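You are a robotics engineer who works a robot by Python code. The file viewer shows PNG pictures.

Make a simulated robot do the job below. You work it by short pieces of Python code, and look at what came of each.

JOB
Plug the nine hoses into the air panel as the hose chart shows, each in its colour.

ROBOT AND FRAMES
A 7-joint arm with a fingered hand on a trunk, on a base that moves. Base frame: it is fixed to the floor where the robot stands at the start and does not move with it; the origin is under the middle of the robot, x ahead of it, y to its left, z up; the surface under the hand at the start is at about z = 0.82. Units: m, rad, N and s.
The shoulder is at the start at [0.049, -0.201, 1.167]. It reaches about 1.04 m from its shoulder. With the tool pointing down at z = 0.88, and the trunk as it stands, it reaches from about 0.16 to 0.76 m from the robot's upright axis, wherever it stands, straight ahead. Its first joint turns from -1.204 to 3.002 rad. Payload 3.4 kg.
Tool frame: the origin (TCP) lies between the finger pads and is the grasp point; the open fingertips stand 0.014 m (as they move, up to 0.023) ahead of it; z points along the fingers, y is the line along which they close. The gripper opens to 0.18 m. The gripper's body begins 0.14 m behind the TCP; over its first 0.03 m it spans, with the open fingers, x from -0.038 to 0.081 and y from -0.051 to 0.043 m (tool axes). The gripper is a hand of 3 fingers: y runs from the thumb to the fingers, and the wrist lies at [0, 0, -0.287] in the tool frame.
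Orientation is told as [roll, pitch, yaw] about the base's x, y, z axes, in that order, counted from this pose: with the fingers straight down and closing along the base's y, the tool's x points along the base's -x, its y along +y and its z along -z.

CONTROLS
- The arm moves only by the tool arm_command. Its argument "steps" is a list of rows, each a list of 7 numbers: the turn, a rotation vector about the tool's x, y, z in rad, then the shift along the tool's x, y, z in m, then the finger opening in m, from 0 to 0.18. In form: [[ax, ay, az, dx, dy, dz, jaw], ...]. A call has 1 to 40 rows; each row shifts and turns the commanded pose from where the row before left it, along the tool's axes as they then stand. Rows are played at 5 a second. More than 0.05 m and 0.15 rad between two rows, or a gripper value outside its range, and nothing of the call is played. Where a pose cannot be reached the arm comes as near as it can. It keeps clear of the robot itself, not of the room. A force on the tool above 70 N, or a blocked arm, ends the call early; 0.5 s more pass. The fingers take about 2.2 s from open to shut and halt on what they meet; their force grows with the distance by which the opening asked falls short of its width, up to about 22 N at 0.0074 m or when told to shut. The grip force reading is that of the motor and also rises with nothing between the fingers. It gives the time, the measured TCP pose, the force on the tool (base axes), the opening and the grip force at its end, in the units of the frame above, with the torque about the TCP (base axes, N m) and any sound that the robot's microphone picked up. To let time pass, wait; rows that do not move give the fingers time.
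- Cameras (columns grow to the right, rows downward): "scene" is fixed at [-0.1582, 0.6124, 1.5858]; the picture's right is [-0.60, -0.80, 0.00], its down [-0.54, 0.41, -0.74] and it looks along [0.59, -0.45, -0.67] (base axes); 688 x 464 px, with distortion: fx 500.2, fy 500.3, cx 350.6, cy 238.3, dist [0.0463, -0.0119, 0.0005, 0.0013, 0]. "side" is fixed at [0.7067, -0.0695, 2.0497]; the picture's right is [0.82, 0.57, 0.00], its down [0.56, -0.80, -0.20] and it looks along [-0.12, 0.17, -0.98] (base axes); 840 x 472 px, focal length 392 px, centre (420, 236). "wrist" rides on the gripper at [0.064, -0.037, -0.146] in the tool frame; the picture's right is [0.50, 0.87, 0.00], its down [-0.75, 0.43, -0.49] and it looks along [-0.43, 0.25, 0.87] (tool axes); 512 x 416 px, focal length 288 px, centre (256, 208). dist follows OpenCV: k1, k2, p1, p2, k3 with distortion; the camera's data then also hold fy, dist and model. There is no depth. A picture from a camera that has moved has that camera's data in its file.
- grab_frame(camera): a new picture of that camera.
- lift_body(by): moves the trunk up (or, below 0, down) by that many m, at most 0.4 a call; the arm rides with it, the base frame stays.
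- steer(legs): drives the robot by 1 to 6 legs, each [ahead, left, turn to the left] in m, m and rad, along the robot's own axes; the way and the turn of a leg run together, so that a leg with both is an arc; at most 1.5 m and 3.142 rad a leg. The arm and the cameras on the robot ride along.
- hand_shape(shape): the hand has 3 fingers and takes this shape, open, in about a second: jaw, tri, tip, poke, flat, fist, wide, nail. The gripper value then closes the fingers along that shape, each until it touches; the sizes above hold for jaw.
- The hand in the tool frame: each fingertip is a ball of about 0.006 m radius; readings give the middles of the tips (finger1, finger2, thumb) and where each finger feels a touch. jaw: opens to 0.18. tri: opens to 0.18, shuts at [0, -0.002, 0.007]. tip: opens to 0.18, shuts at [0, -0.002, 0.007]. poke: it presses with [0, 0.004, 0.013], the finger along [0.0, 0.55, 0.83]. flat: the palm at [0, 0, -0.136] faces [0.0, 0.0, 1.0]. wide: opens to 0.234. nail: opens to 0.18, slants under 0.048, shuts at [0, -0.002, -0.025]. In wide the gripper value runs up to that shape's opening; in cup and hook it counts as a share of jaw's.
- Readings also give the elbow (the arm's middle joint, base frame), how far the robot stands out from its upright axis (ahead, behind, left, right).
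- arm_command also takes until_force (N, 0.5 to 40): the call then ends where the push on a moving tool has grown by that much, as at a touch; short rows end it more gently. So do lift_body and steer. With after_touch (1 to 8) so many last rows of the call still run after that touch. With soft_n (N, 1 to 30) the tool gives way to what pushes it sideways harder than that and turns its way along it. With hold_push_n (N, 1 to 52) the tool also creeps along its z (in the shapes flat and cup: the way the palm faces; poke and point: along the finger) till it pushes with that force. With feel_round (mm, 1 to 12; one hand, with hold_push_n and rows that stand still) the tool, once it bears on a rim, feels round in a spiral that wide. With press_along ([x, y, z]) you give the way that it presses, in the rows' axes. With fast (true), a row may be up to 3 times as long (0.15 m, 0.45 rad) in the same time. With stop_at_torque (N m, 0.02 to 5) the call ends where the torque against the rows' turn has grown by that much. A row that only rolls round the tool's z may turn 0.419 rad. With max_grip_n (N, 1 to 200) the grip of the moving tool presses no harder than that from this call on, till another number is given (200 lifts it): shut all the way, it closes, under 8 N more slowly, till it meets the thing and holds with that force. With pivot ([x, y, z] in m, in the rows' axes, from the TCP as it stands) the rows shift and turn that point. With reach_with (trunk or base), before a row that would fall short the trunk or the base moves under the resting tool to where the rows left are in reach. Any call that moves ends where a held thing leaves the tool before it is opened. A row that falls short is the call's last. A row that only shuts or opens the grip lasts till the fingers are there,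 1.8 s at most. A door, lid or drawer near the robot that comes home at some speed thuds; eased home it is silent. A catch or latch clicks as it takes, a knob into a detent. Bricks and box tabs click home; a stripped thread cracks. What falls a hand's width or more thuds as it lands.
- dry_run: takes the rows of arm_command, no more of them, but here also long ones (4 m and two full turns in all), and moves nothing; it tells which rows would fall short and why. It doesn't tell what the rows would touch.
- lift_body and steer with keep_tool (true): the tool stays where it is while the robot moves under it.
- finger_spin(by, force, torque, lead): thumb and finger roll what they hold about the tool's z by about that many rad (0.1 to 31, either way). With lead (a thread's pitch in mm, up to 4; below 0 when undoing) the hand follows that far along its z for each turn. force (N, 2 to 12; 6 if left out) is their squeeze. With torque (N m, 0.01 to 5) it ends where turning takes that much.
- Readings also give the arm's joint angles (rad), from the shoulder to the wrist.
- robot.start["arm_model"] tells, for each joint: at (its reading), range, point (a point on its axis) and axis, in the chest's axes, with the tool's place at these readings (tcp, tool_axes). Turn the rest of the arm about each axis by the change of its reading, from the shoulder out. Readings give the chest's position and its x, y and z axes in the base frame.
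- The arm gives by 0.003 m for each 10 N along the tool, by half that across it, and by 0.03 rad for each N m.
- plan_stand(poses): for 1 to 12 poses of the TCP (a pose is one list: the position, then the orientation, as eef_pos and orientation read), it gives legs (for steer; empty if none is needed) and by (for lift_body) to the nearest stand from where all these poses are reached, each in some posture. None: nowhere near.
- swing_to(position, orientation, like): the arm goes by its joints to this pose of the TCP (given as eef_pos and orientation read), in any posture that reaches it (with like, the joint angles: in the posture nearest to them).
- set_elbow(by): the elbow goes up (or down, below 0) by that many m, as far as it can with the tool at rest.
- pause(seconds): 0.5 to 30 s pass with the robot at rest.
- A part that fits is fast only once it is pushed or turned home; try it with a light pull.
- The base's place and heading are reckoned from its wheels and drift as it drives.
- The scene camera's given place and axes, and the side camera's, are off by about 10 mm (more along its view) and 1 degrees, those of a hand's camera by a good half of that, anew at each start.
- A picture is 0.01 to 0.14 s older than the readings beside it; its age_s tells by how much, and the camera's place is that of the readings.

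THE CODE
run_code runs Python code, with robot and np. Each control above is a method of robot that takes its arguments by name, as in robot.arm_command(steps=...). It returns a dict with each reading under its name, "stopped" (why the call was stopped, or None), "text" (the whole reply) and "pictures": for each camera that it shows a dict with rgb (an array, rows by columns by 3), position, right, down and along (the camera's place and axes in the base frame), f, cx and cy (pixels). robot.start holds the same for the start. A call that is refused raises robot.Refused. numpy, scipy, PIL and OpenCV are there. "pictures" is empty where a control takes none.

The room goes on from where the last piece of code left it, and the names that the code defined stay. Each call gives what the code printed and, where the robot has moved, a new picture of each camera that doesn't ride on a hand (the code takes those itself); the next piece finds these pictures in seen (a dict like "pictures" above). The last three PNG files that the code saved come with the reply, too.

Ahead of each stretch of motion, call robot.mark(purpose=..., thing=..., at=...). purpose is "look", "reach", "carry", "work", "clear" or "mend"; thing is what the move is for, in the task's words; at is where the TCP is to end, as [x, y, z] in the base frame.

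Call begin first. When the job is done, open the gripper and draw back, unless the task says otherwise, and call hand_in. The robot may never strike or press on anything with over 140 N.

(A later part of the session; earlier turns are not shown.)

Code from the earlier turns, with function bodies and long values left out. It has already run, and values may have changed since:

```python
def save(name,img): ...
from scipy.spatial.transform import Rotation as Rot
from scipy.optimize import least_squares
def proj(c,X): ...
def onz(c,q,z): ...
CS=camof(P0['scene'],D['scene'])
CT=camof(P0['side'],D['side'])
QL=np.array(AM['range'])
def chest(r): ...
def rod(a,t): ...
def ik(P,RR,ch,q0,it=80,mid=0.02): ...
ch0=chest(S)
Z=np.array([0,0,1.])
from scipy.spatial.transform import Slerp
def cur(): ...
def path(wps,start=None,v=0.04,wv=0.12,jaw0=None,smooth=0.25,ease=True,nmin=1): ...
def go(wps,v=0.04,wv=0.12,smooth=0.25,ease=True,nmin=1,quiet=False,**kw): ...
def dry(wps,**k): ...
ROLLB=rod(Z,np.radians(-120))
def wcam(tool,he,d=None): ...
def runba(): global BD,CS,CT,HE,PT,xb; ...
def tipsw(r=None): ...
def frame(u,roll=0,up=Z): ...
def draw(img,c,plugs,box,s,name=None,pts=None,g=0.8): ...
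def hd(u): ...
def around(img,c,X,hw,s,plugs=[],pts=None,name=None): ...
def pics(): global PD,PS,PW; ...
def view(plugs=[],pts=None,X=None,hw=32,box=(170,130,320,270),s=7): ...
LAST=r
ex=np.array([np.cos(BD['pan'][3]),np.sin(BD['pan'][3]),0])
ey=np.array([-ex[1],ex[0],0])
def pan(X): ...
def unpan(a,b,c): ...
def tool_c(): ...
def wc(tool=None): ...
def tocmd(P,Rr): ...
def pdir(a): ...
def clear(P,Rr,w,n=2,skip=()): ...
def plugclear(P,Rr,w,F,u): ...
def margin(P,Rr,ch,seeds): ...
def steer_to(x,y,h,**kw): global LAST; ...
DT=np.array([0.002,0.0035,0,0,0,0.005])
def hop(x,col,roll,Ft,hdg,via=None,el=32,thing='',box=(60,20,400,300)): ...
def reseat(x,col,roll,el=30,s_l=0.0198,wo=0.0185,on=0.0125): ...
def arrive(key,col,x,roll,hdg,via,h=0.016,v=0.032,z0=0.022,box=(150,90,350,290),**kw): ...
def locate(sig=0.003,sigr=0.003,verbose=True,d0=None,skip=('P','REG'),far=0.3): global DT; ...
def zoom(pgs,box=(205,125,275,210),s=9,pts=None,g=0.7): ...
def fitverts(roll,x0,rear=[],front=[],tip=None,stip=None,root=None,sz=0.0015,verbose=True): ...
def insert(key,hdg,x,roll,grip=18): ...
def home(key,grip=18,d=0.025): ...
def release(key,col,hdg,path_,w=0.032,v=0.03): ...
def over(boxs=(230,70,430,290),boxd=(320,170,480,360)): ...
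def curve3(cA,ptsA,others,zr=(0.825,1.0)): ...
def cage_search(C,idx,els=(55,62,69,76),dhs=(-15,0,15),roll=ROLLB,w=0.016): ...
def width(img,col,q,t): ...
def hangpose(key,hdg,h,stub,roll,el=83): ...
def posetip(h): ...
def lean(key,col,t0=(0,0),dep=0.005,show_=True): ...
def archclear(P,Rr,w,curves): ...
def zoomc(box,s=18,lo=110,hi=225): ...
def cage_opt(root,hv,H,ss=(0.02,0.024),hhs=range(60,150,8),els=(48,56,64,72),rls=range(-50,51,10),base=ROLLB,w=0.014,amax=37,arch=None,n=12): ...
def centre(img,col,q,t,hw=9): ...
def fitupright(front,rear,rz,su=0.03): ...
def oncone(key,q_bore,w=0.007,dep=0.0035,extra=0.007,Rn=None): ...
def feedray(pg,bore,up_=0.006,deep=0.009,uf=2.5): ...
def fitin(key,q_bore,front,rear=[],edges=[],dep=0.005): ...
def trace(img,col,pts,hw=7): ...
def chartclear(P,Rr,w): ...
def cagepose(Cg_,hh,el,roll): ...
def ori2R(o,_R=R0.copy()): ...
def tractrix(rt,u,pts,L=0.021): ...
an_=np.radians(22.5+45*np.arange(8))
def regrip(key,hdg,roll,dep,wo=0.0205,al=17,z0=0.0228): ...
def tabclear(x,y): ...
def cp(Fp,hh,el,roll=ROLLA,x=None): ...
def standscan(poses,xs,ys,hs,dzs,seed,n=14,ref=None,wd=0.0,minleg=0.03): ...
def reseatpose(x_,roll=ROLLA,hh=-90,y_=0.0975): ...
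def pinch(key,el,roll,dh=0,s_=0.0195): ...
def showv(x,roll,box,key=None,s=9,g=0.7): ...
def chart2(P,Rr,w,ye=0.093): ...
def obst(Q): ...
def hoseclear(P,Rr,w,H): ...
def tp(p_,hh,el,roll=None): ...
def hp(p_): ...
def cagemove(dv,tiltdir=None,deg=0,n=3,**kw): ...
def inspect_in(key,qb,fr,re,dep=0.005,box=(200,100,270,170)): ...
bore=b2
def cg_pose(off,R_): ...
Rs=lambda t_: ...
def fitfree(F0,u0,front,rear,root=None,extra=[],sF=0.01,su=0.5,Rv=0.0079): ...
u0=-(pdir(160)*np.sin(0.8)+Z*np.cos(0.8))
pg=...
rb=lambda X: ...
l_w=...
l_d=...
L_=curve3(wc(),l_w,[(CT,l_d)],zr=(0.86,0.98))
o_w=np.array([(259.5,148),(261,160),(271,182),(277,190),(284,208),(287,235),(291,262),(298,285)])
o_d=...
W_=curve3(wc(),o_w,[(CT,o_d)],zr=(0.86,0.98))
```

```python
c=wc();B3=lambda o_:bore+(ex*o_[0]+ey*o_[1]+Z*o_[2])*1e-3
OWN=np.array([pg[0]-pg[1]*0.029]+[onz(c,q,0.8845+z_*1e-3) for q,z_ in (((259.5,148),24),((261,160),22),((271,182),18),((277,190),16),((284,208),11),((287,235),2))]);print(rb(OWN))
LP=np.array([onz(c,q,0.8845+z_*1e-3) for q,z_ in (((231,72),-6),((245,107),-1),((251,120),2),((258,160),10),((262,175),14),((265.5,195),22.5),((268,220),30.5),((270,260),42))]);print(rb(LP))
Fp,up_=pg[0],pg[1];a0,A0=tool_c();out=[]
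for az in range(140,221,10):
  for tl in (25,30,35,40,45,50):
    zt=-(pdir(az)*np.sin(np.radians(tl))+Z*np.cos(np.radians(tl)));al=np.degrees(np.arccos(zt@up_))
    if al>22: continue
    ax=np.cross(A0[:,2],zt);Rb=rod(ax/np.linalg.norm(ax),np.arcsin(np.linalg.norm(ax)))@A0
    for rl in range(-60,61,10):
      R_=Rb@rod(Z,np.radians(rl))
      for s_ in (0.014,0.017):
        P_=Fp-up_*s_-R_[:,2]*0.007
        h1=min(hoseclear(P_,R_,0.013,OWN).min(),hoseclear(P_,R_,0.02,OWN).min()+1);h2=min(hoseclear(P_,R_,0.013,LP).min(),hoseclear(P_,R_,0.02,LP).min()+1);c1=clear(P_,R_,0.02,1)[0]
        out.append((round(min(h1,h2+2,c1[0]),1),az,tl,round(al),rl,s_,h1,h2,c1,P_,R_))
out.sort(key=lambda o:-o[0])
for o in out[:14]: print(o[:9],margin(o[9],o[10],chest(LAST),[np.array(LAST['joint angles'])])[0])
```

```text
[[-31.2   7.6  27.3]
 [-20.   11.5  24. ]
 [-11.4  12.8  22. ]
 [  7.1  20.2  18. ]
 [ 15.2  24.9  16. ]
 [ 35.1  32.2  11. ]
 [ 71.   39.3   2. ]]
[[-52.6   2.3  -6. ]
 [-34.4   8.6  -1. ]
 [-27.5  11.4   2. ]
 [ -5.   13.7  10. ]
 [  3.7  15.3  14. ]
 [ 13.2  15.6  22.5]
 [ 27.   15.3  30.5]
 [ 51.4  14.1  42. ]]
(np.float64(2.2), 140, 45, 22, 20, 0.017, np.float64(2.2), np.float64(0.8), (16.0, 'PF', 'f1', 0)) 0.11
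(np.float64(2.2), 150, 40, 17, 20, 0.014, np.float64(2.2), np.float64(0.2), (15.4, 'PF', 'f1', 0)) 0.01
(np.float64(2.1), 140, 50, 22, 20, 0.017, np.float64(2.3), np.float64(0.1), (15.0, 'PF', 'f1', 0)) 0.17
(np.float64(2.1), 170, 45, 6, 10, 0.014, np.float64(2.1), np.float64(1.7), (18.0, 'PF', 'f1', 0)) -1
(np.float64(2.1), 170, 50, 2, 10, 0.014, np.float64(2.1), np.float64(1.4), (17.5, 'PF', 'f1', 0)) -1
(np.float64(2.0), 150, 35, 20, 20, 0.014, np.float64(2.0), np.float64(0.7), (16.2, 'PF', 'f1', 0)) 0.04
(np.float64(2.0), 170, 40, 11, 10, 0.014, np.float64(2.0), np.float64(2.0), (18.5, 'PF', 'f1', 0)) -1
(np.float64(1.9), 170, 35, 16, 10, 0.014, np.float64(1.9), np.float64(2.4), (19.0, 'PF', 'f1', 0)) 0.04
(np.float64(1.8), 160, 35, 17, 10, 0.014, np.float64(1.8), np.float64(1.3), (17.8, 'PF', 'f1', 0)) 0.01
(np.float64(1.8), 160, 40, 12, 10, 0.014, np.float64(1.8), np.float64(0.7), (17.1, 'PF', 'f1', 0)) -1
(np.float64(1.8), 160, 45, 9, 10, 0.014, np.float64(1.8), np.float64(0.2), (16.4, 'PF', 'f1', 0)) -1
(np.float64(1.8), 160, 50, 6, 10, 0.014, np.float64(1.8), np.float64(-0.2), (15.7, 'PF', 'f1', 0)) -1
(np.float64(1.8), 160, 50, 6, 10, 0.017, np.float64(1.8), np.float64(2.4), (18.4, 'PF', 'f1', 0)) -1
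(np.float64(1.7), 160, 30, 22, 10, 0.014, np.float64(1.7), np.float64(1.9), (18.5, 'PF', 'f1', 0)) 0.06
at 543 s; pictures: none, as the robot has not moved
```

```python
ch=chest(LAST);q0=np.array(LAST['joint angles']);mm={}
for o in out:
    if o[0]<-0.5: break
    k=(o[1],o[2])
    if k in mm: continue
    m=margin(*tocmd(o[9],o[10]),ch,[q0]);mm[k]=m;print(o[:8],m[0],None if m[1] is None else m[1].round(2))
```

```text
(np.float64(2.2), 140, 45, 22, 20, 0.017, np.float64(2.2), np.float64(0.8)) 0.1 [ 0.97  2.47 -2.17  2.18 -0.38 -0.53  1.19]
(np.float64(2.2), 150, 40, 17, 20, 0.014, np.float64(2.2), np.float64(0.2)) 0.0 [ 1.15  2.57 -2.15  2.16  0.01 -0.31  0.71]
(np.float64(2.1), 140, 50, 22, 20, 0.017, np.float64(2.3), np.float64(0.1)) 0.17 [ 0.87  2.4  -2.2   2.15 -0.62 -0.66  1.5 ]
(np.float64(2.1), 170, 45, 6, 10, 0.014, np.float64(2.1), np.float64(1.7)) -1 None
(np.float64(2.1), 170, 50, 2, 10, 0.014, np.float64(2.1), np.float64(1.4)) -1 None
(np.float64(2.0), 150, 35, 20, 20, 0.014, np.float64(2.0), np.float64(0.7)) 0.02 [ 1.09  2.54 -2.07  2.19  0.37 -0.33  0.44]
(np.float64(2.0), 170, 40, 11, 10, 0.014, np.float64(2.0), np.float64(2.0)) -1 None
(np.float64(1.9), 170, 35, 16, 10, 0.014, np.float64(1.9), np.float64(2.4)) 0.03 [ 1.03  2.54 -2.01  2.13  1.12 -0.09 -0.39]
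(np.float64(1.8), 160, 35, 17, 10, 0.014, np.float64(1.8), np.float64(1.3)) 0.0 [ 1.12  2.56 -2.06  2.16  0.62 -0.22  0.02]
(np.float64(1.8), 160, 40, 12, 10, 0.014, np.float64(1.8), np.float64(0.7)) -1 None
(np.float64(1.8), 160, 45, 9, 10, 0.014, np.float64(1.8), np.float64(0.2)) -1 None
(np.float64(1.8), 160, 50, 6, 10, 0.014, np.float64(1.8), np.float64(-0.2)) -1 None
(np.float64(1.7), 160, 30, 22, 10, 0.014, np.float64(1.7), np.float64(1.9)) 0.04 [ 1.02  2.52 -1.96  2.17  0.95 -0.26 -0.21]
(np.float64(1.7), 170, 30, 21, 10, 0.014, np.float64(1.7), np.float64(2.8)) 0.09 [ 0.86  2.48 -1.89  2.13  1.48 -0.1  -0.62]
(np.float64(1.6), 150, 45, 15, 20, 0.014, np.float64(2.3), np.float64(-0.4)) -1 None
(np.float64(1.6), 190, 50, 17, 0, 0.014, np.float64(1.6), np.float64(3.5)) -1 None
(np.float64(1.5), 150, 50, 14, 20, 0.017, np.float64(1.5), np.float64(1.7)) -1 None
(np.float64(1.3), 190, 45, 17, 0, 0.014, np.float64(1.3), np.float64(3.6)) -1 None
(np.float64(1.2), 180, 35, 18, 10, 0.014, np.float64(1.2), np.float64(3.6)) 0.05 [ 1.06  2.52 -1.85  2.02  2.18 -0.28 -1.34]
(np.float64(1.2), 180, 40, 14, 10, 0.014, np.float64(1.2), np.float64(3.4)) 0.02 [ 1.13  2.55 -1.88  2.01  2.32 -0.26 -1.52]
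(np.float64(1.2), 180, 45, 11, 10, 0.014, np.float64(1.2), np.float64(3.2)) -1 None
(np.float64(1.2), 180, 50, 9, 0, 0.014, np.float64(1.2), np.float64(1.9)) -1 None
(np.float64(1.0), 190, 40, 19, 0, 0.014, np.float64(1.0), np.float64(3.8)) 0.01 [ 1.28  2.56 -1.85  1.88  2.37 -0.51 -1.76]
(np.float64(0.6), 190, 35, 22, 0, 0.014, np.float64(0.6), np.float64(4.0)) 0.05 [ 1.18  2.52 -1.82  1.9   2.31 -0.5  -1.66]
at 543 s; pictures: none, as the robot has not moved
```

```python
pics()
save('a.png',PW['rgb']);save('b.png',PS['rgb']);save('c.png',PD['rgb'])
```

```text
at 543 s; pictures: a.png, b.png, c.png
```

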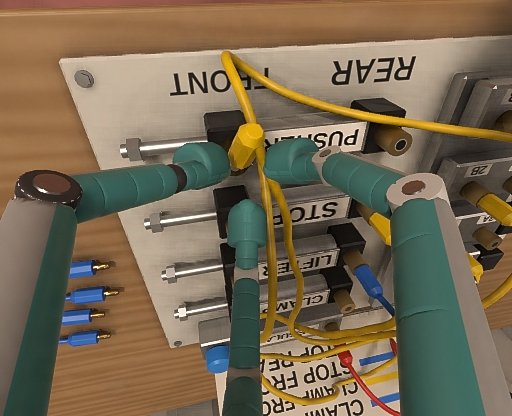

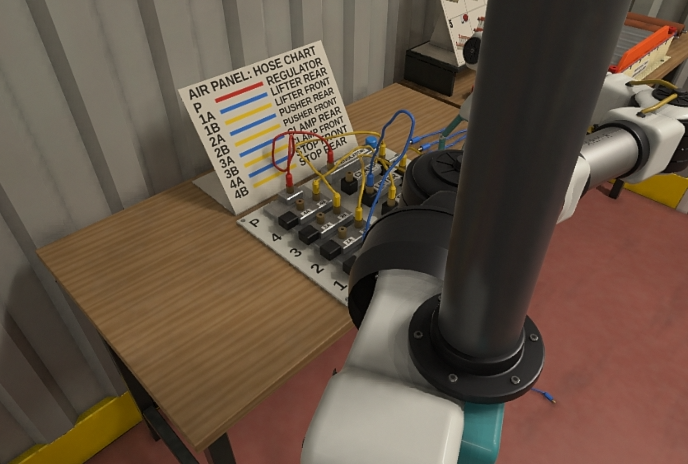

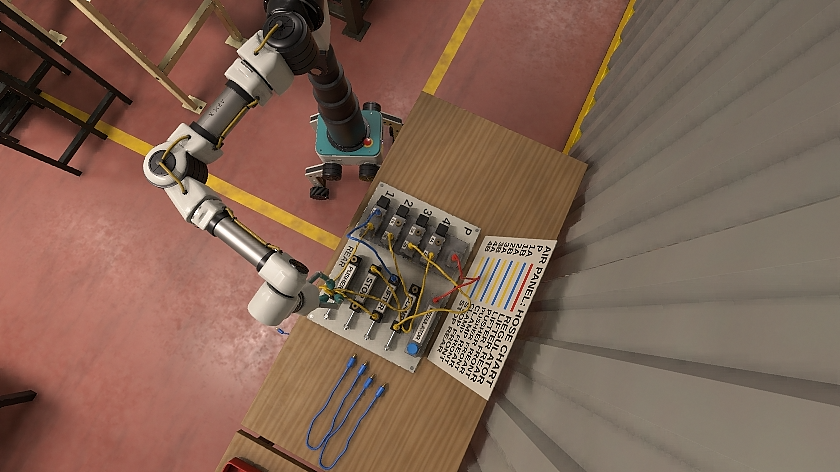

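```python
zoom([pg],box=(190,40,320,230),s=5,pts=[bore])
```

```text
at 543 s; pictures: a.png
```

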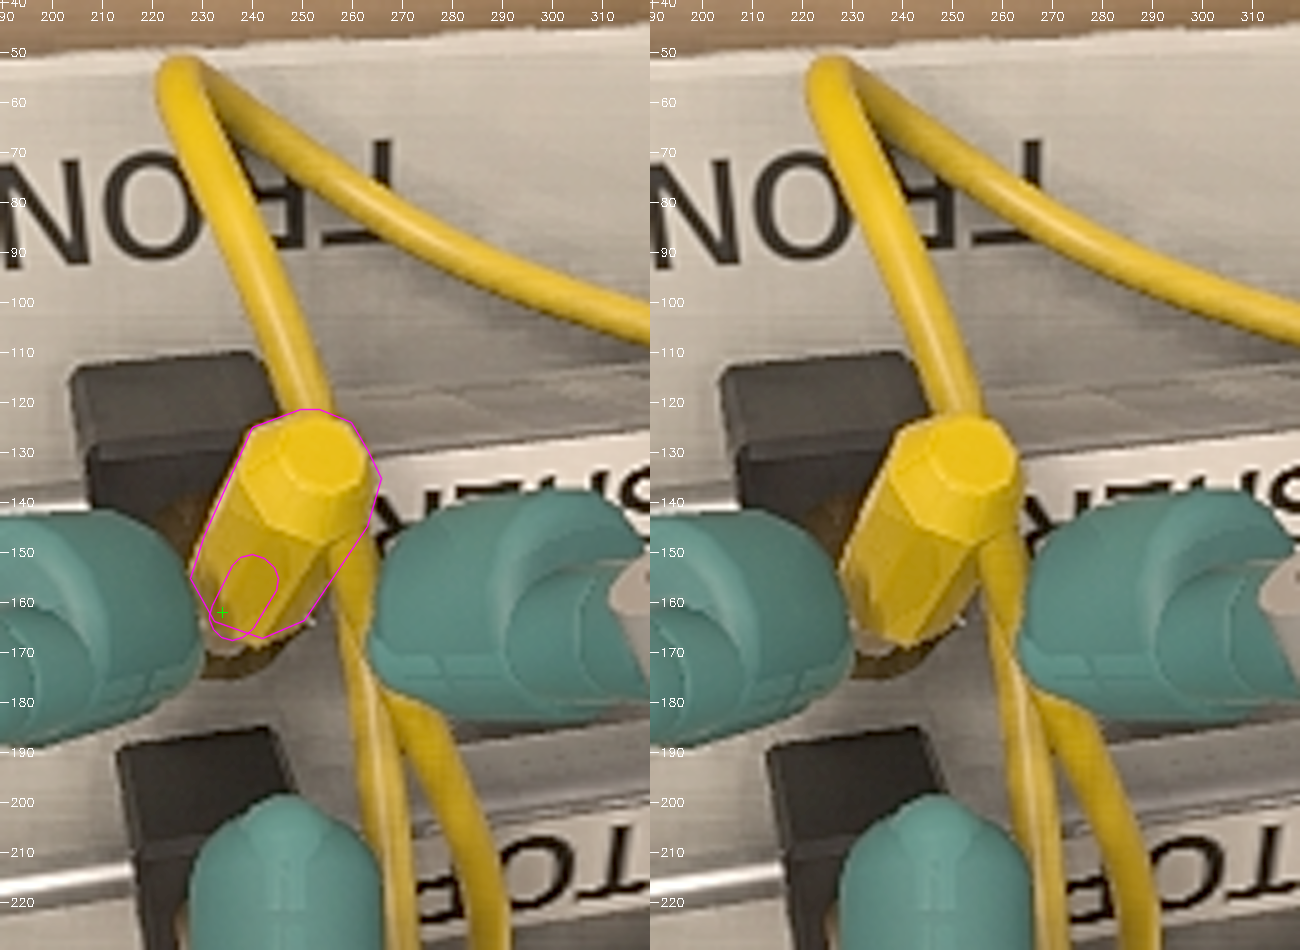

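```python
print(rb(pg[0]),pg[1]@ex,pg[1]@ey,pg[1][2])
print('OWN',[rb(p).tolist() for p in OWN]);print('LP',[rb(p).tolist() for p in LP])
ch=chest(LAST);q0=np.array(LAST['joint angles'])
sel=[o for o in out if o[0]>1.0]
print(len(sel))
for o in sel[:45]:
    P_,R_=tocmd(o[-2],o[-1]);q,e,m,el=ik(P_,R_,ch,q0,it=80)
    print([float(x) for x in o[:8]],round(e*1000,1),round(m,2),q.round(2))
print(QL)
```

```text
[-9.2  3.   9. ] 0.760106012907966 -0.1584819743458594 -0.6301764141481284
OWN [[-31.2, 7.6, 27.3], [-20.0, 11.5, 24.0], [-11.4, 12.8, 22.0], [7.1, 20.2, 18.0], [15.2, 24.9, 16.0], [35.1, 32.2, 11.0], [71.0, 39.3, 2.0]]
LP [[-52.6, 2.3, -6.0], [-34.4, 8.6, -1.0], [-27.5, 11.4, 2.0], [-5.0, 13.7, 10.0], [3.7, 15.3, 14.0], [13.2, 15.6, 22.5], [27.0, 15.3, 30.5], [51.4, 14.1, 42.0]]
51
[2.2, 140.0, 45.0, 22.0, 20.0, 0.017, 2.2, 0.8] 0.0 0.23 [ 0.52  2.33 -2.03  2.12 -0.73 -0.61  1.84]
[2.2, 150.0, 40.0, 17.0, 20.0, 0.014, 2.2, 0.2] 0.0 0.05 [ 1.02  2.51 -2.13  2.08 -0.39 -0.24  1.2 ]
[2.1, 140.0, 50.0, 22.0, 20.0, 0.017, 2.3, 0.1] 0.0 0.33 [ 0.31  2.24 -1.99  2.13 -0.77 -0.85  2.02]
[2.1, 170.0, 45.0, 6.0, 10.0, 0.014, 2.1, 1.7] 58.5 0.0 [ 1.3   2.57 -2.17  2.09  0.6  -0.02 -0.08]
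[2.1, 170.0, 50.0, 2.0, 10.0, 0.014, 2.1, 1.4] 104.7 0.0 [ 1.42  2.57 -2.21  2.1   0.54 -0.01 -0.12]
[2.0, 150.0, 35.0, 20.0, 20.0, 0.014, 2.0, 0.7] 0.0 0.07 [ 0.96  2.5  -2.08  2.12  0.01 -0.23  0.86]
[2.0, 170.0, 40.0, 11.0, 10.0, 0.014, 2.0, 2.0] 15.6 0.0 [ 1.17  2.57 -2.11  2.11  0.75 -0.04 -0.13]
[1.9, 170.0, 35.0, 16.0, 10.0, 0.014, 1.9, 2.4] 0.0 0.04 [ 1.01  2.53 -2.04  2.12  0.95 -0.04 -0.22]
[1.8, 160.0, 35.0, 17.0, 10.0, 0.014, 1.8, 1.3] 0.0 0.03 [ 1.05  2.54 -2.09  2.11  0.33 -0.13  0.33]
[1.8, 160.0, 40.0, 12.0, 10.0, 0.014, 1.8, 0.7] 15.4 0.0 [ 1.18  2.57 -2.16  2.07 -0.01 -0.11  0.57]
[1.8, 160.0, 45.0, 9.0, 10.0, 0.014, 1.8, 0.2] 52.3 0.0 [ 1.3   2.57 -2.2   2.03 -0.34 -0.09  0.8 ]
[1.8, 160.0, 50.0, 6.0, 10.0, 0.014, 1.8, -0.2] 98.6 0.0 [ 1.43  2.57 -2.22  2.   -0.61 -0.06  0.97]
[1.8, 160.0, 50.0, 6.0, 10.0, 0.017, 1.8, 2.4] 104.3 0.0 [ 1.43  2.57 -2.22  2.   -0.61 -0.06  0.97]
[1.7, 160.0, 30.0, 22.0, 10.0, 0.014, 1.7, 1.9] 0.0 0.07 [ 0.91  2.49 -1.99  2.13  0.66 -0.13  0.11]
[1.7, 160.0, 45.0, 9.0, 10.0, 0.017, 1.7, 2.9] 57.2 0.0 [ 1.3   2.57 -2.2   2.03 -0.35 -0.08  0.81]
[1.7, 170.0, 30.0, 21.0, 10.0, 0.014, 1.7, 2.8] 0.0 0.11 [ 0.79  2.46 -1.91  2.13  1.34 -0.02 -0.46]
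[1.6, 150.0, 45.0, 15.0, 20.0, 0.014, 2.3, -0.4] 0.0 0.07 [ 0.99  2.49 -2.16  2.03 -0.8  -0.31  1.64]
[1.6, 160.0, 40.0, 12.0, 10.0, 0.017, 1.6, 3.3] 19.9 0.0 [ 1.17  2.57 -2.16  2.07 -0.02 -0.1   0.58]
[1.6, 190.0, 50.0, 17.0, 0.0, 0.014, 1.6, 3.5] 40.8 0.0 [ 1.44  2.57 -1.9   1.82  2.53 -0.55 -2.  ]
[1.5, 150.0, 35.0, 20.0, 10.0, 0.014, 1.5, 0.3] 0.0 0.07 [ 0.96  2.5  -2.08  2.12  0.   -0.22  0.69]
[1.5, 150.0, 40.0, 17.0, 20.0, 0.017, 1.5, 2.6] 0.0 0.04 [ 1.01  2.52 -2.13  2.08 -0.4  -0.24  1.22]
[1.5, 150.0, 45.0, 15.0, 20.0, 0.017, 1.5, 2.1] 0.0 0.07 [ 0.98  2.5  -2.16  2.03 -0.82 -0.31  1.66]
[1.5, 150.0, 50.0, 14.0, 20.0, 0.017, 1.5, 1.7] 0.0 0.23 [ 0.66  2.34 -2.14  2.02 -1.07 -0.64  2.13]
[1.5, 160.0, 35.0, 17.0, 10.0, 0.017, 1.5, 3.8] 0.0 0.02 [ 1.05  2.55 -2.09  2.11  0.32 -0.12  0.34]
[1.5, 160.0, 40.0, 12.0, 20.0, 0.014, 1.5, 1.4] 15.5 0.0 [ 1.18  2.57 -2.16  2.07 -0.01 -0.11  0.75]
[1.5, 160.0, 45.0, 9.0, 20.0, 0.014, 1.5, 1.1] 52.3 0.0 [ 1.3   2.57 -2.2   2.03 -0.33 -0.09  0.97]
[1.5, 160.0, 50.0, 6.0, 20.0, 0.014, 1.5, 0.7] 98.8 0.0 [ 1.43  2.57 -2.23  2.   -0.6  -0.06  1.14]
[1.5, 170.0, 45.0, 6.0, 10.0, 0.017, 1.5, 4.3] 62.7 0.0 [ 1.3   2.57 -2.17  2.1   0.6  -0.02 -0.09]
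[1.5, 170.0, 50.0, 2.0, 10.0, 0.017, 1.5, 4.0] 109.0 0.0 [ 1.42  2.57 -2.21  2.1   0.55 -0.01 -0.13]
[1.5, 190.0, 50.0, 17.0, 0.0, 0.017, 1.5, 6.1] 44.1 0.0 [ 1.44  2.57 -1.9   1.83  2.54 -0.55 -2.  ]
[1.4, 150.0, 35.0, 20.0, 20.0, 0.017, 1.4, 3.2] 0.0 0.06 [ 0.96  2.51 -2.08  2.12 -0.   -0.22  0.87]
[1.4, 150.0, 40.0, 17.0, 10.0, 0.014, 1.4, -0.4] 0.0 0.05 [ 1.02  2.51 -2.13  2.08 -0.39 -0.24  1.03]
[1.4, 160.0, 35.0, 17.0, 20.0, 0.014, 1.4, 1.8] 0.0 0.03 [ 1.05  2.54 -2.09  2.11  0.33 -0.13  0.51]
[1.4, 170.0, 35.0, 16.0, 10.0, 0.017, 1.4, 5.0] 0.0 0.03 [ 1.    2.53 -2.03  2.12  0.96 -0.03 -0.23]
[1.4, 170.0, 40.0, 11.0, 10.0, 0.017, 1.4, 4.6] 19.7 0.0 [ 1.16  2.57 -2.11  2.11  0.75 -0.03 -0.13]
[1.3, 150.0, 45.0, 15.0, 10.0, 0.017, 1.3, 1.5] 0.0 0.07 [ 0.98  2.5  -2.16  2.03 -0.82 -0.31  1.49]
[1.3, 150.0, 50.0, 14.0, 10.0, 0.017, 1.3, 0.9] 0.0 0.23 [ 0.64  2.33 -2.14  2.02 -1.07 -0.65  1.97]
[1.3, 160.0, 30.0, 22.0, 10.0, 0.017, 1.3, 4.4] 0.0 0.07 [ 0.91  2.5  -1.99  2.14  0.66 -0.13  0.11]
[1.3, 160.0, 30.0, 22.0, 20.0, 0.014, 1.3, 2.2] 0.0 0.07 [ 0.91  2.49 -1.99  2.13  0.66 -0.13  0.28]
[1.3, 170.0, 30.0, 21.0, 10.0, 0.017, 1.3, 5.4] 0.0 0.1 [ 0.78  2.47 -1.9   2.13  1.41 -0.01 -0.52]
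[1.3, 190.0, 45.0, 17.0, 0.0, 0.014, 1.3, 3.6] 18.6 0.0 [ 1.36  2.57 -1.88  1.86  2.44 -0.53 -1.88]
[1.2, 150.0, 35.0, 20.0, 10.0, 0.017, 1.2, 2.8] 0.0 0.06 [ 0.96  2.51 -2.08  2.12 -0.01 -0.22  0.69]
[1.2, 150.0, 40.0, 17.0, 10.0, 0.017, 1.2, 2.1] 0.0 0.05 [ 1.01  2.52 -2.13  2.08 -0.4  -0.24  1.04]
[1.2, 180.0, 35.0, 18.0, 10.0, 0.014, 1.2, 3.6] 0.0 0.07 [ 1.    2.5  -1.83  2.    2.34 -0.26 -1.46]
[1.2, 180.0, 40.0, 14.0, 10.0, 0.014, 1.2, 3.4] 0.1 0.02 [ 1.13  2.55 -1.88  2.    2.35 -0.25 -1.54]
[[-1.1519  2.9671]
 [-0.4014  2.5656]
 [-2.5656  2.5656]
 [ 0.0349  2.5133]
 [-2.8623  2.8623]
 [-2.0071  2.0071]
 [-3.002   3.002 ]]
at 543 s; pictures: none, as the robot has not moved
```

```python
cand=[o for o in out if o[1]==170 and o[2]==35 and o[4]==10 and abs(o[5]-0.014)<1e-6][0]
Pg,Rg=cand[-2],cand[-1]
F_,u_=pg[:2]
print('plug in tool',(Rg.T@(F_-Pg)*1000).round(1),(Rg.T@u_).round(3),'in B frame',(ROLLB@Rg.T@(F_-Pg)*1000).round(1),(ROLLB@Rg.T@u_).round(3))
# stand-up rotation
ax=np.cross(u_,-Z);ang=np.arcsin(np.linalg.norm(ax));ax/=np.linalg.norm(ax);Ru=rod(ax,ang)
T0=F_+u_*0.015;Pi=bore+Z*0.002+Ru@(Pg-T0);Ri=Ru@Rg
Pm=bore+Z*0.002+rod(ax,ang/2)@(Pg-T0);Rm=rod(ax,ang/2)@Rg
a0,A0=cur()
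poses=[(a0+Z*0.04,A0),(Pg-u_*0.04,Rg),(Pg,Rg),(Pm,Rm),(Pi,Ri),(Pi-Z*0.02,Ri)]
print(ch0[0],LAST['chest position'])
res=standscan(poses,[-0.1,-0.03,0.04,0.1],[0.0,0.1,0.2,0.3,0.44],[-0.2,0,0.2,0.4,0.57],[0.0,0.09],q0,n=25,wd=0.3)
```

```text
plug in tool [-3.3  2.  20.5] [-0.236  0.142  0.961] in B frame [ 3.4  1.9 20.5] [0.241 0.133 0.961]
[ 0.0331 -0.0011  1.1692] [-0.0201, 0.4363, 1.2496]
0.34 (-0.1, 0.44, 0, 0.09) [0.57, 0.46, 0.55, 0.75, 0.4, 0.43] [ 1.73  1.34 -1.66  1.35  1.82 -1.44 -1.16]
0.33 (-0.03, 0.44, -0.2, 0.09) [0.58, 0.39, 0.48, 0.75, 0.43, 0.45] [ 1.72  1.23 -1.65  1.48  1.81 -1.42 -1.12]
0.29 (-0.03, 0.44, 0, 0.09) [0.57, 0.33, 0.41, 0.67, 0.39, 0.43] [ 1.71  1.54 -1.63  1.59  1.79 -1.44 -1.12]
0.28 (-0.1, 0.44, 0.2, 0.09) [0.55, 0.42, 0.5, 0.78, 0.33, 0.41] [ 1.69  1.64 -1.61  1.44  1.8  -1.46 -1.17]
0.25 (-0.03, 0.44, -0.2, 0.0) [0.42, 0.35, 0.42, 0.58, 0.31, 0.33] [ 1.91  1.21 -1.67  1.46  1.86 -1.58 -1.09]
0.25 (-0.03, 0.44, 0.2, 0.09) [0.57, 0.3, 0.38, 0.61, 0.28, 0.33] [ 1.64  1.83 -1.56  1.65  1.8  -1.44 -1.15]
0.2 (-0.1, 0.44, 0, 0.0) [0.38, 0.42, 0.5, 0.55, 0.26, 0.29] [ 1.88  1.33 -1.62  1.33  1.81 -1.63 -1.12]
0.19 (-0.1, 0.44, 0.4, 0.09) [0.57, 0.22, 0.34, 0.55, 0.34, 0.38] [ 1.6   1.92 -1.55  1.48  1.83 -1.44 -1.22]
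0.19 (-0.03, 0.44, 0, 0.0) [0.34, 0.29, 0.35, 0.52, 0.23, 0.27] [ 1.72  1.52 -1.41  1.57  1.8  -1.67 -1.07]
0.15 (-0.1, 0.3, -0.2, 0.09) [0.65, 0.25, 0.36, 0.68, 0.46, 0.48] [ 1.69  1.05 -1.62  1.63  1.76 -1.36 -0.8 ]
0.14 (-0.1, 0.44, -0.2, 0.0) [0.45, 0.5, 0.58, 0.64, 0.22, 0.25] [ 1.91  1.   -1.74  1.16  1.91 -1.56 -1.18]
0.1 (-0.1, 0.3, -0.2, 0.0) [0.51, 0.2, 0.29, 0.6, 0.35, 0.38] [ 1.86  1.04 -1.62  1.61  1.84 -1.5  -0.78]
0.09 (-0.1, 0.44, 0.2, 0.0) [0.33, 0.38, 0.45, 0.56, 0.14, 0.23] [ 1.57  1.63 -1.26  1.42  1.77 -1.68 -1.12]
0.09 (-0.1, 0.44, 0.4, 0.0) [0.48, 0.13, 0.23, 0.51, 0.12, 0.21] [ 1.21  1.95 -1.12  1.45  1.97 -1.52 -1.22]
0.08 (-0.1, 0.3, 0, 0.09) [0.65, 0.17, 0.27, 0.56, 0.45, 0.48] [ 1.7   1.36 -1.63  1.77  1.74 -1.36 -0.77]
0.07 (-0.03, 0.44, 0.4, 0.09) [0.46, 0.08, 0.21, 0.21, 0.37, 0.49] [ 1.58  2.11 -1.55  1.67  1.84 -1.42 -1.22]
0.06 (-0.1, 0.44, 0.57, 0.09) [0.43, 0.08, 0.2, 0.31, 0.49, 0.54] [ 1.55  2.14 -1.56  1.46  1.88 -1.42 -1.29]
0.04 (-0.1, 0.3, 0.2, 0.09) [0.64, 0.11, 0.21, 0.46, 0.35, 0.44] [ 1.7   1.67 -1.62  1.86  1.73 -1.37 -0.78]
0.03 (-0.1, 0.3, 0.4, 0.09) [0.6, 0.09, 0.21, 0.4, 0.42, 0.47] [ 1.69  1.97 -1.6   1.91  1.74 -1.38 -0.82]
0.03 (-0.03, 0.44, 0.2, 0.0) [0.44, 0.23, 0.32, 0.6, 0.06, 0.12] [ 1.29  1.85 -1.09  1.63  1.9  -1.57 -1.12]
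0.02 (-0.1, 0.3, 0, 0.0) [0.45, 0.11, 0.19, 0.53, 0.32, 0.35] [ 1.8   1.35 -1.52  1.75  1.8  -1.56 -0.74]
-0.0 (-0.1, 0.2, -0.2, 0.09) [0.69, 0.13, 0.24, 0.54, 0.51, 0.53] [ 1.69  0.99 -1.63  1.82  1.7  -1.31 -0.54]
0.0 (-0.03, 0.3, -0.2, 0.09) [0.64, 0.1, 0.2, 0.46, 0.48, 0.51] [ 1.69  1.24 -1.63  1.87  1.73 -1.35 -0.74]
-0.02 (-0.1, 0.3, 0.57, 0.09) [0.36, 0.03, 0.18, 0.19, 0.34, 0.48] [ 1.64  2.21 -1.58  1.92  1.77 -1.37 -0.89]
-0.03 (-0.1, 0.3, 0.2, 0.0) [0.43, 0.04, 0.13, 0.45, 0.16, 0.26] [ 1.57  1.66 -1.27  1.84  1.8  -1.58 -0.74]
at 543 s; pictures: none, as the robot has not moved
```

```python
PW0,c0=PW,wc()
Ppre,Rpre=tocmd(Pg-u_*0.012-Rg[:,2]*0.03,Rg)
robot.mark(purpose='mend',thing='regrip the tipped yellow plug in socket PF',at=[float(v) for v in tocmd(Pg,Rg)[0]])
a0,A0=cur()
Rh=Slerp([0,1],Rot.from_matrix([A0,Rpre]))(0.3).as_matrix()
w=[(a0+Z*0.018,A0,0.0215),(a0+Z*0.036-ex*0.015,Rh,0.0215)]
print(rb(Ppre+DT[:3]),rb(a0+DT[:3]))
r=dry(w,v=0.02)
for p_,R_,j in path(w,v=0.02): print(plugclear(p_+DT[:3],R_,j,*pg[:2]),hoseclear(p_+DT[:3],R_,j,np.array(LP)),hoseclear(p_+DT[:3],R_,j,np.array(OWN)))
assert 'every row' in r['text']
r=go(w,v=0.02,quiet=True);print(r['contact_force'],r['stopped'])
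r=steer_to(-0.05,0.44,0.0,keep_tool=True)
pics();locate(sig=0.006,sigr=0.01)
zoom([pg],box=(170,60,340,260),s=4,pts=[bore]);save('b.png',PW['rgb'])
```

```text
[-49.8  10.8  55.7] [-3.8  0.7 35. ]
5 every row is in reach
fingertips at the last pose, as now bent (base frame): [[0.43, -0.142, 0.949], [0.457, -0.157, 0.953], [0.433, -0.172, 0.943]]
[ 9.6 22.9  9.3] [17.8  9.9 24.4] [ 6.4 18.4 16.3]
[16.9 30.9 15.9] [26.6 17.8 32.4] [16.7 26.5 20.7]
[22.6 35.3 20.8] [37.2 29.6 41.8] [24.  33.9 24.2]
[24.5 37.6 24.9] [43.5 37.  47.6] [28.  38.3 27.3]
[25.1 39.1 26.7] [46.7 40.7 50.5] [30.  40.8 29.2]
[0.3, -0.7, -0.4] None
t 549.3 p [0.4492, -0.1527, 0.9569] o [0.268, -0.148, -0.499] F [-0.6, -0.1, -0.9] T [-0.02, -0.03, 0.0] w 0.0207 g 0.0 stop None
  q [1.56, 1.597, -1.562, 1.73, 1.691, -1.262, -0.967] tips [[0.0143, 0.0091, 0.0068], [-0.015, 0.0093, 0.0072], [0.0, -0.0173, 0.0077]]
base [-0.0517, 0.4421, 0.018]
DT [15.   6.4 -9.8 -0.3 -0.  85.5] {'PR': 0.3, 'SF': 0.3}
at 549 s; pictures: scene, side, a.png, b.png
```

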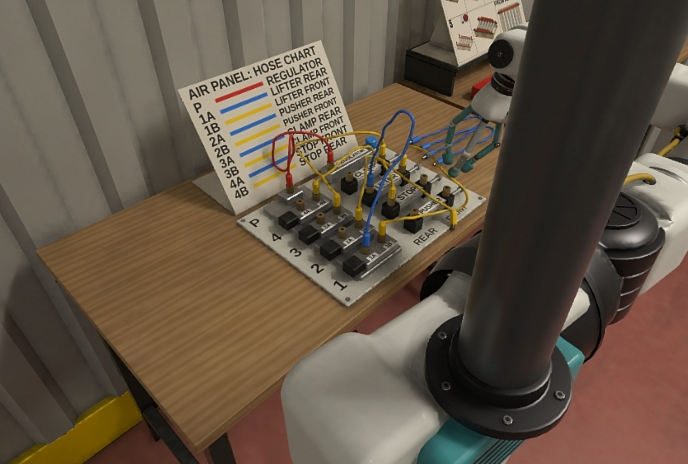

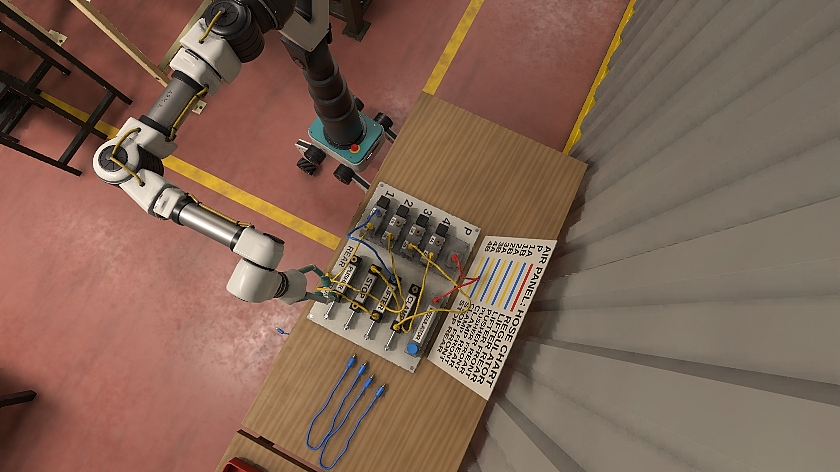

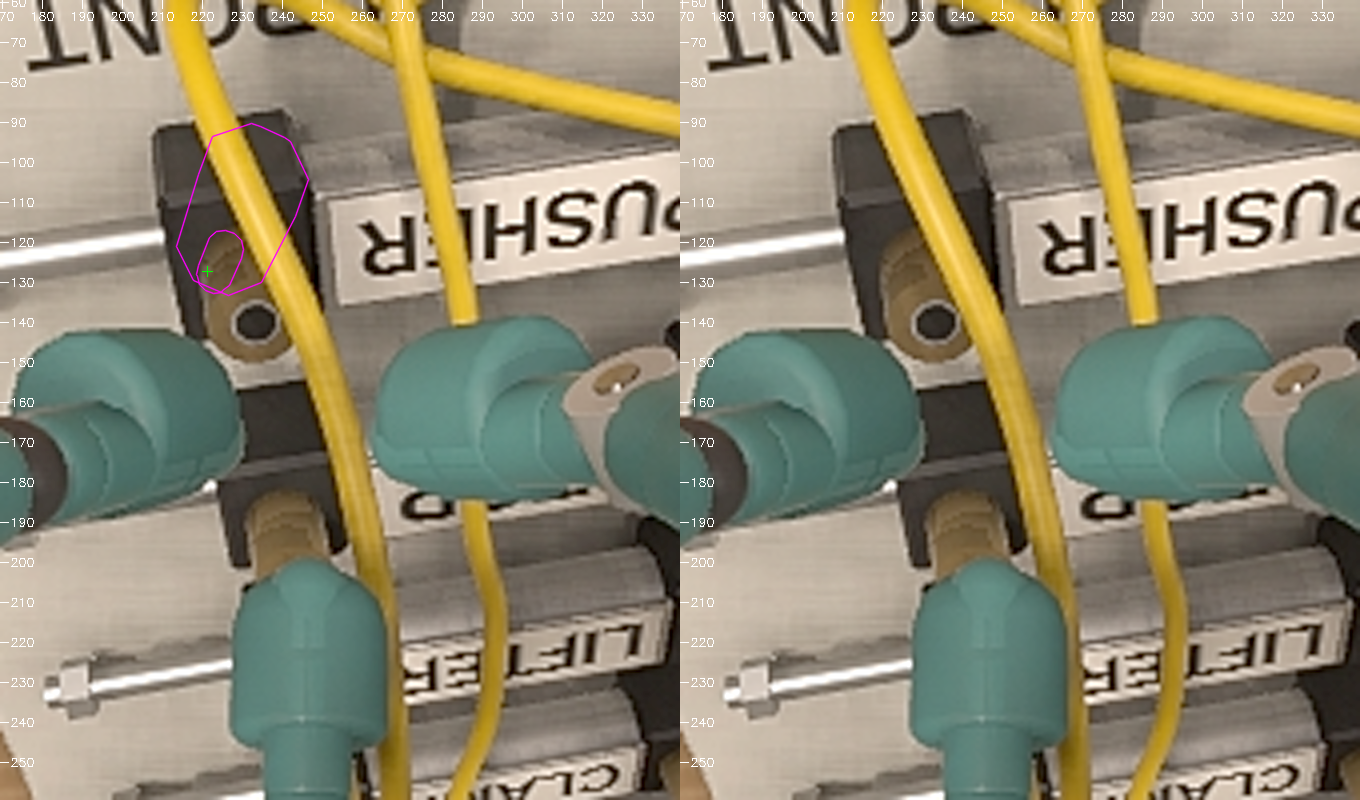

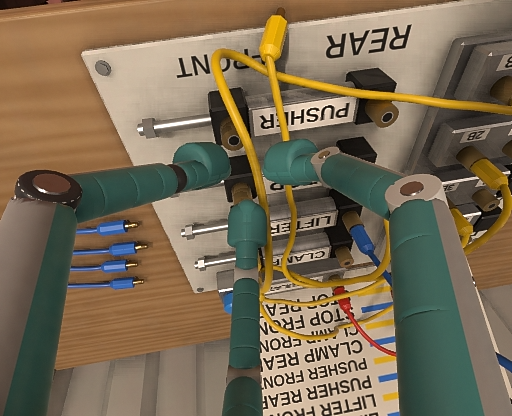

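```python
DT=np.array([0.0079,0.0031,0,0,0,0.0097])
print({k:proj(wc(),PT[k]).round(1).tolist() for k in ['PF','PR','SF','CR','s1','s2','s3','s4']})
ims=[draw(PW['rgb'],wc(),[],b,10,None,g=0.9) for b in [(215,120,255,160),(368,97,408,137),(83,48,123,88)]]
save('a.png',np.hstack(ims))
draw(PW['rgb'],wc(),[],(235,0,325,100),10,'b.png',g=0.9)
X=unpan(-0.06,-0.25,0.85)
save('c.png',np.hstack([around(PS['rgb'],CS,X,40,8,[],None),around(PD['rgb'],CT,X,40,8,[],None)]))
```

```text
{'PF': [228.2, 130.8], 'PR': [384.2, 108.9], 'SF': [238.2, 197.2], 'CR': [343.3, 259.8], 's1': [663.2, -13.1], 's2': [471.4, 238.6], 's3': [195.0, 286.4], 's4': [95.5, 55.5]}
at 549 s; pictures: a.png, b.png, c.png
```

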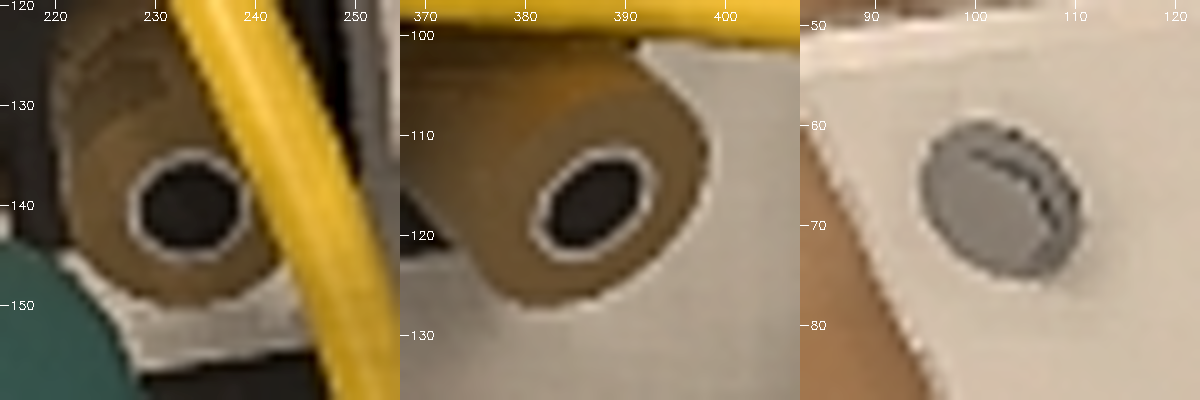

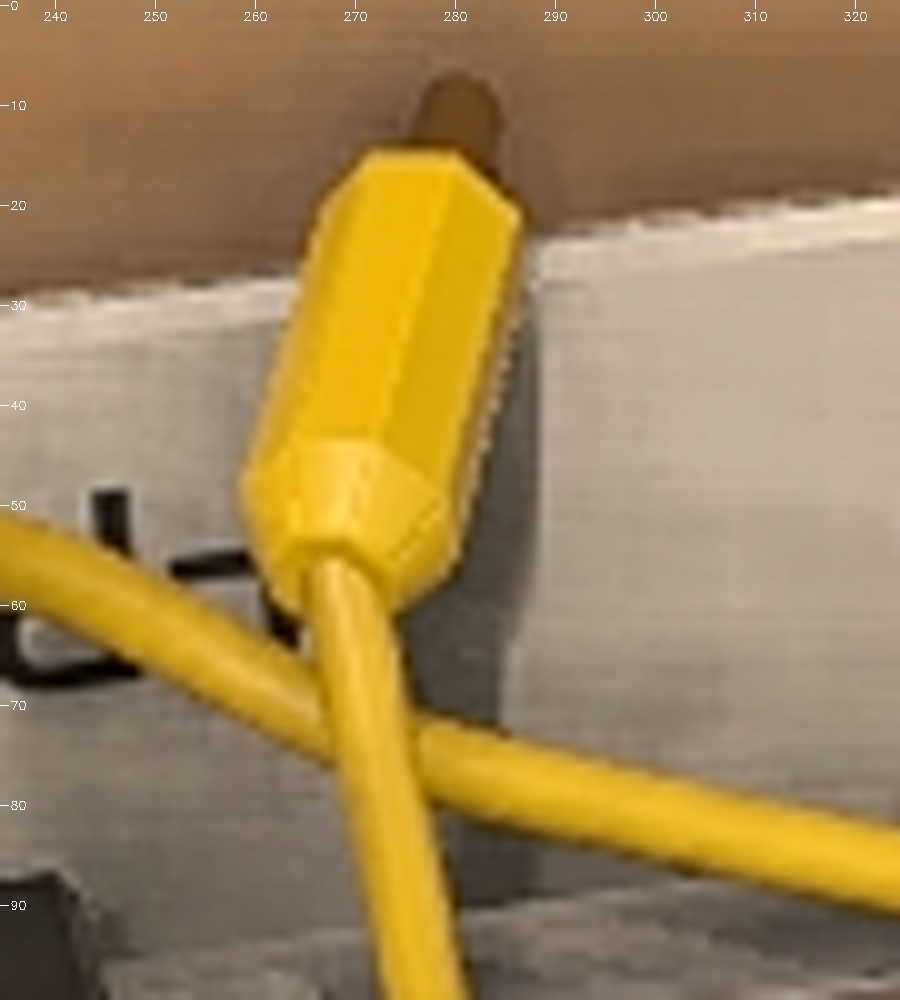

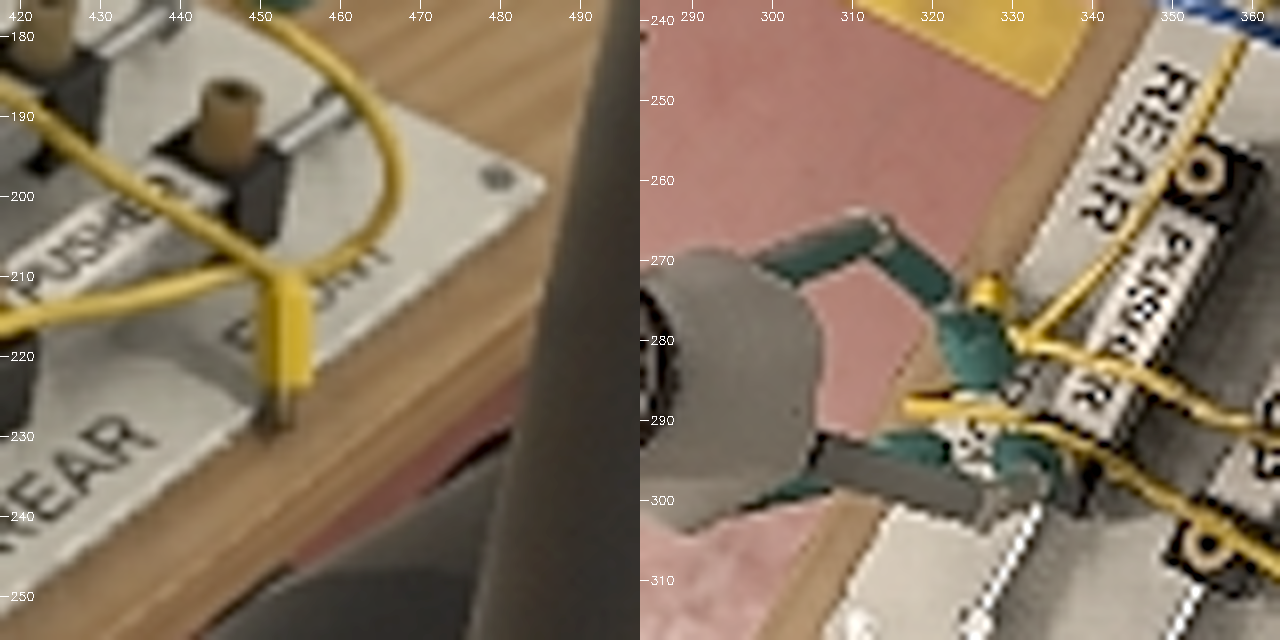

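```python
def locmarks(obs,sig=0.01,sigr=0.01):
    global DT
    d0=DT.copy();d0[2:5]=0;Xs=np.array([PT[k] for k in obs]);Qs=np.array(list(obs.values()),float)
    s=least_squares(lambda d:np.r_[((proj(wcam(cur(),HE,d),Xs)-Qs)/0.35).ravel(),(d[:2]-d0[:2])/sig,d[2]/0.0007,d[3:5]/0.0015,(d[5]-d0[5])/sigr],d0,loss='soft_l1',x_scale=0.001)
    DT=s.x;print('DT',(DT*1000).round(1),(proj(wc(),Xs)-Qs).round(1).tolist())
locmarks({'PF':(233.4,139.9),'PR':(386.8,116.8),'s4':(101.5,68.6)})
F0=unpan(-0.06,-0.245,0.845)
pg=fitfree(F0,-Z,front=[(266.7,20.3),(271.5,14.7),(279.7,14.7),(286.6,20.6)],rear=[(258.5,48.5),(263.5,43.8),(272.3,43.4),(279.5,49.3),(280.4,55.5)],root=(268.3,56.5),extra=[(CS,0.0,(453.0,223.2),0.6),(CS,0.0135,(451.6,228.7),0.6),(CT,-0.028,(327,274),0.8)],sF=0.03)
print(pan(pg[0]).round(4),'tip',pan(pg[0]+pg[1]*0.015).round(4),'root',pan(pg[0]-pg[1]*0.031).round(4),pg[1]@ex,pg[1]@ey)
view([pg],X=pg[0],hw=30,box=(235,0,325,100),s=8)
```

```text
DT [ 1.1 -0.2 -2.4  0.5  0.1 -4.3] [[-0.5, 0.6], [-0.1, -0.2], [0.8, -0.3]]
cost 11.88 [[-0.1, 0.3], [0.0, 0.4], [0.4, 0.2], [-0.2, -0.6], [0.8, -0.2], [0.5, -0.8], [0.0, 0.2], [-0.5, -1.1], [-0.2, 0.5], [-0.5, 3.0], [0.0, -0.2], [2.5, 0.3], [0.8, 5.6]]
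[-0.06   -0.2352  0.8366] tip [-0.0668 -0.2293  0.8245] root [-0.0461 -0.2473  0.8615] -0.44943672033564014 0.3902403374082175
at 549 s; pictures: a.png, b.png
```

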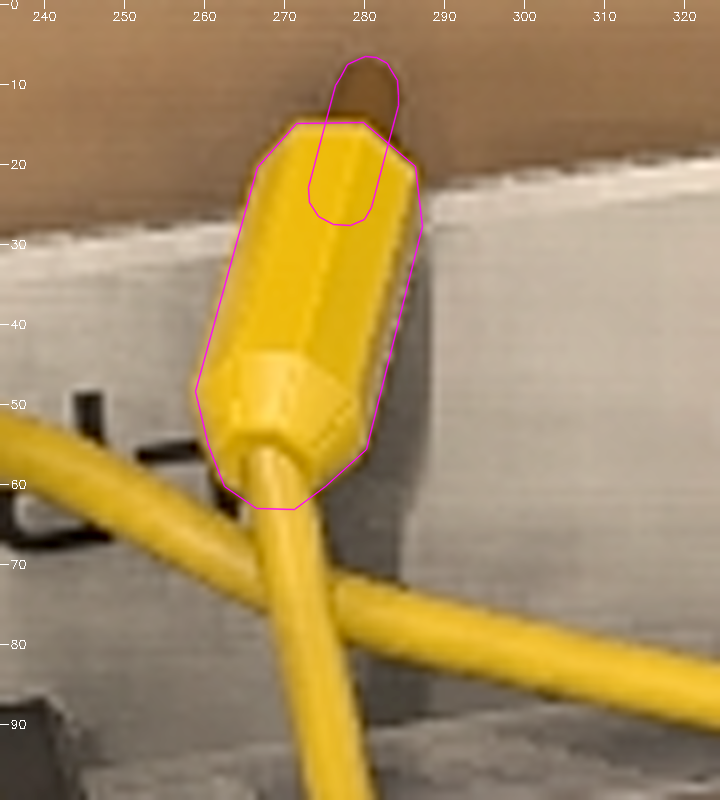

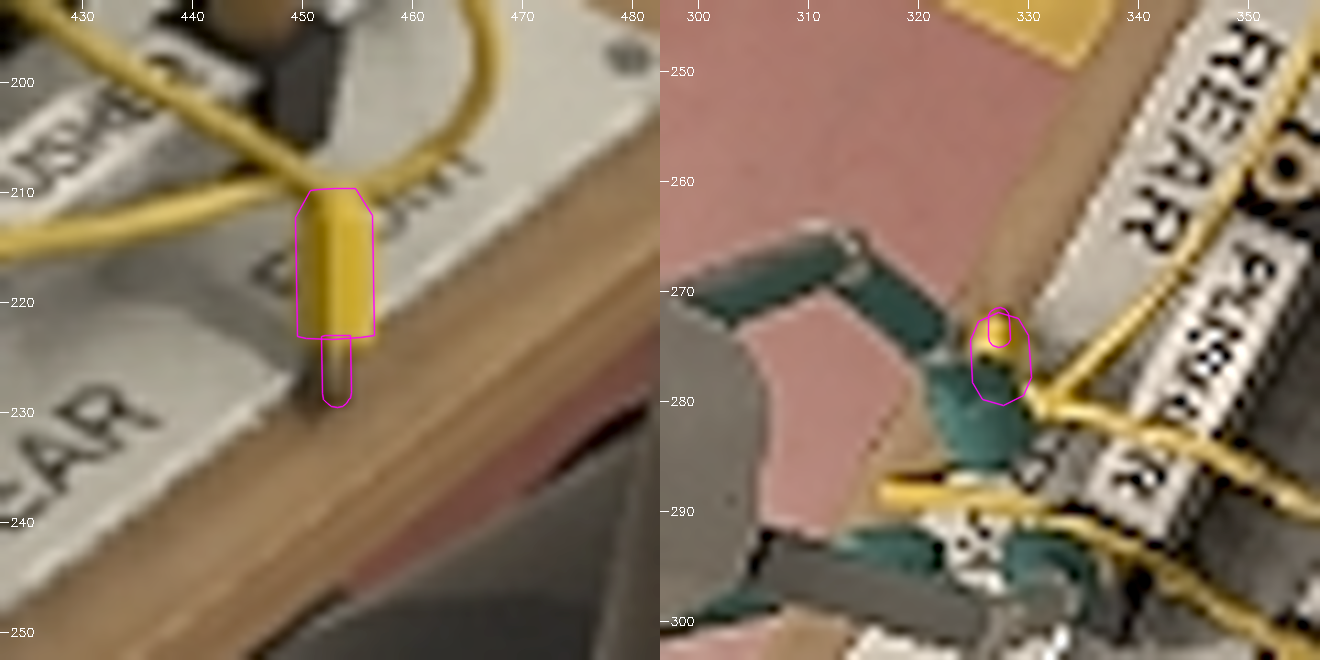

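```python
pics();DT[2:5]=0;o=locate(sig=0.004,sigr=0.006);print(o)
draw(PW['rgb'],wc(),[pg],(190,0,420,330),3,'a.png',g=0.9)
draw(PS['rgb'],CS,[pg],(350,130,490,240),8,'b.png',g=0.9)
draw(PD['rgb'],CT,[pg],(305,230,425,335),9,'c.png',g=0.9)
```

```text
DT [ 0.5 -0.8 -1.2 -0.4 -0.  -2.7] {'PR': 0.3, 'PF': 0.2}
{'PR': array([386.8287, 116.9435]), 'PF': array([233.5064, 140.312 ])}
at 549 s; pictures: a.png, b.png, c.png
```

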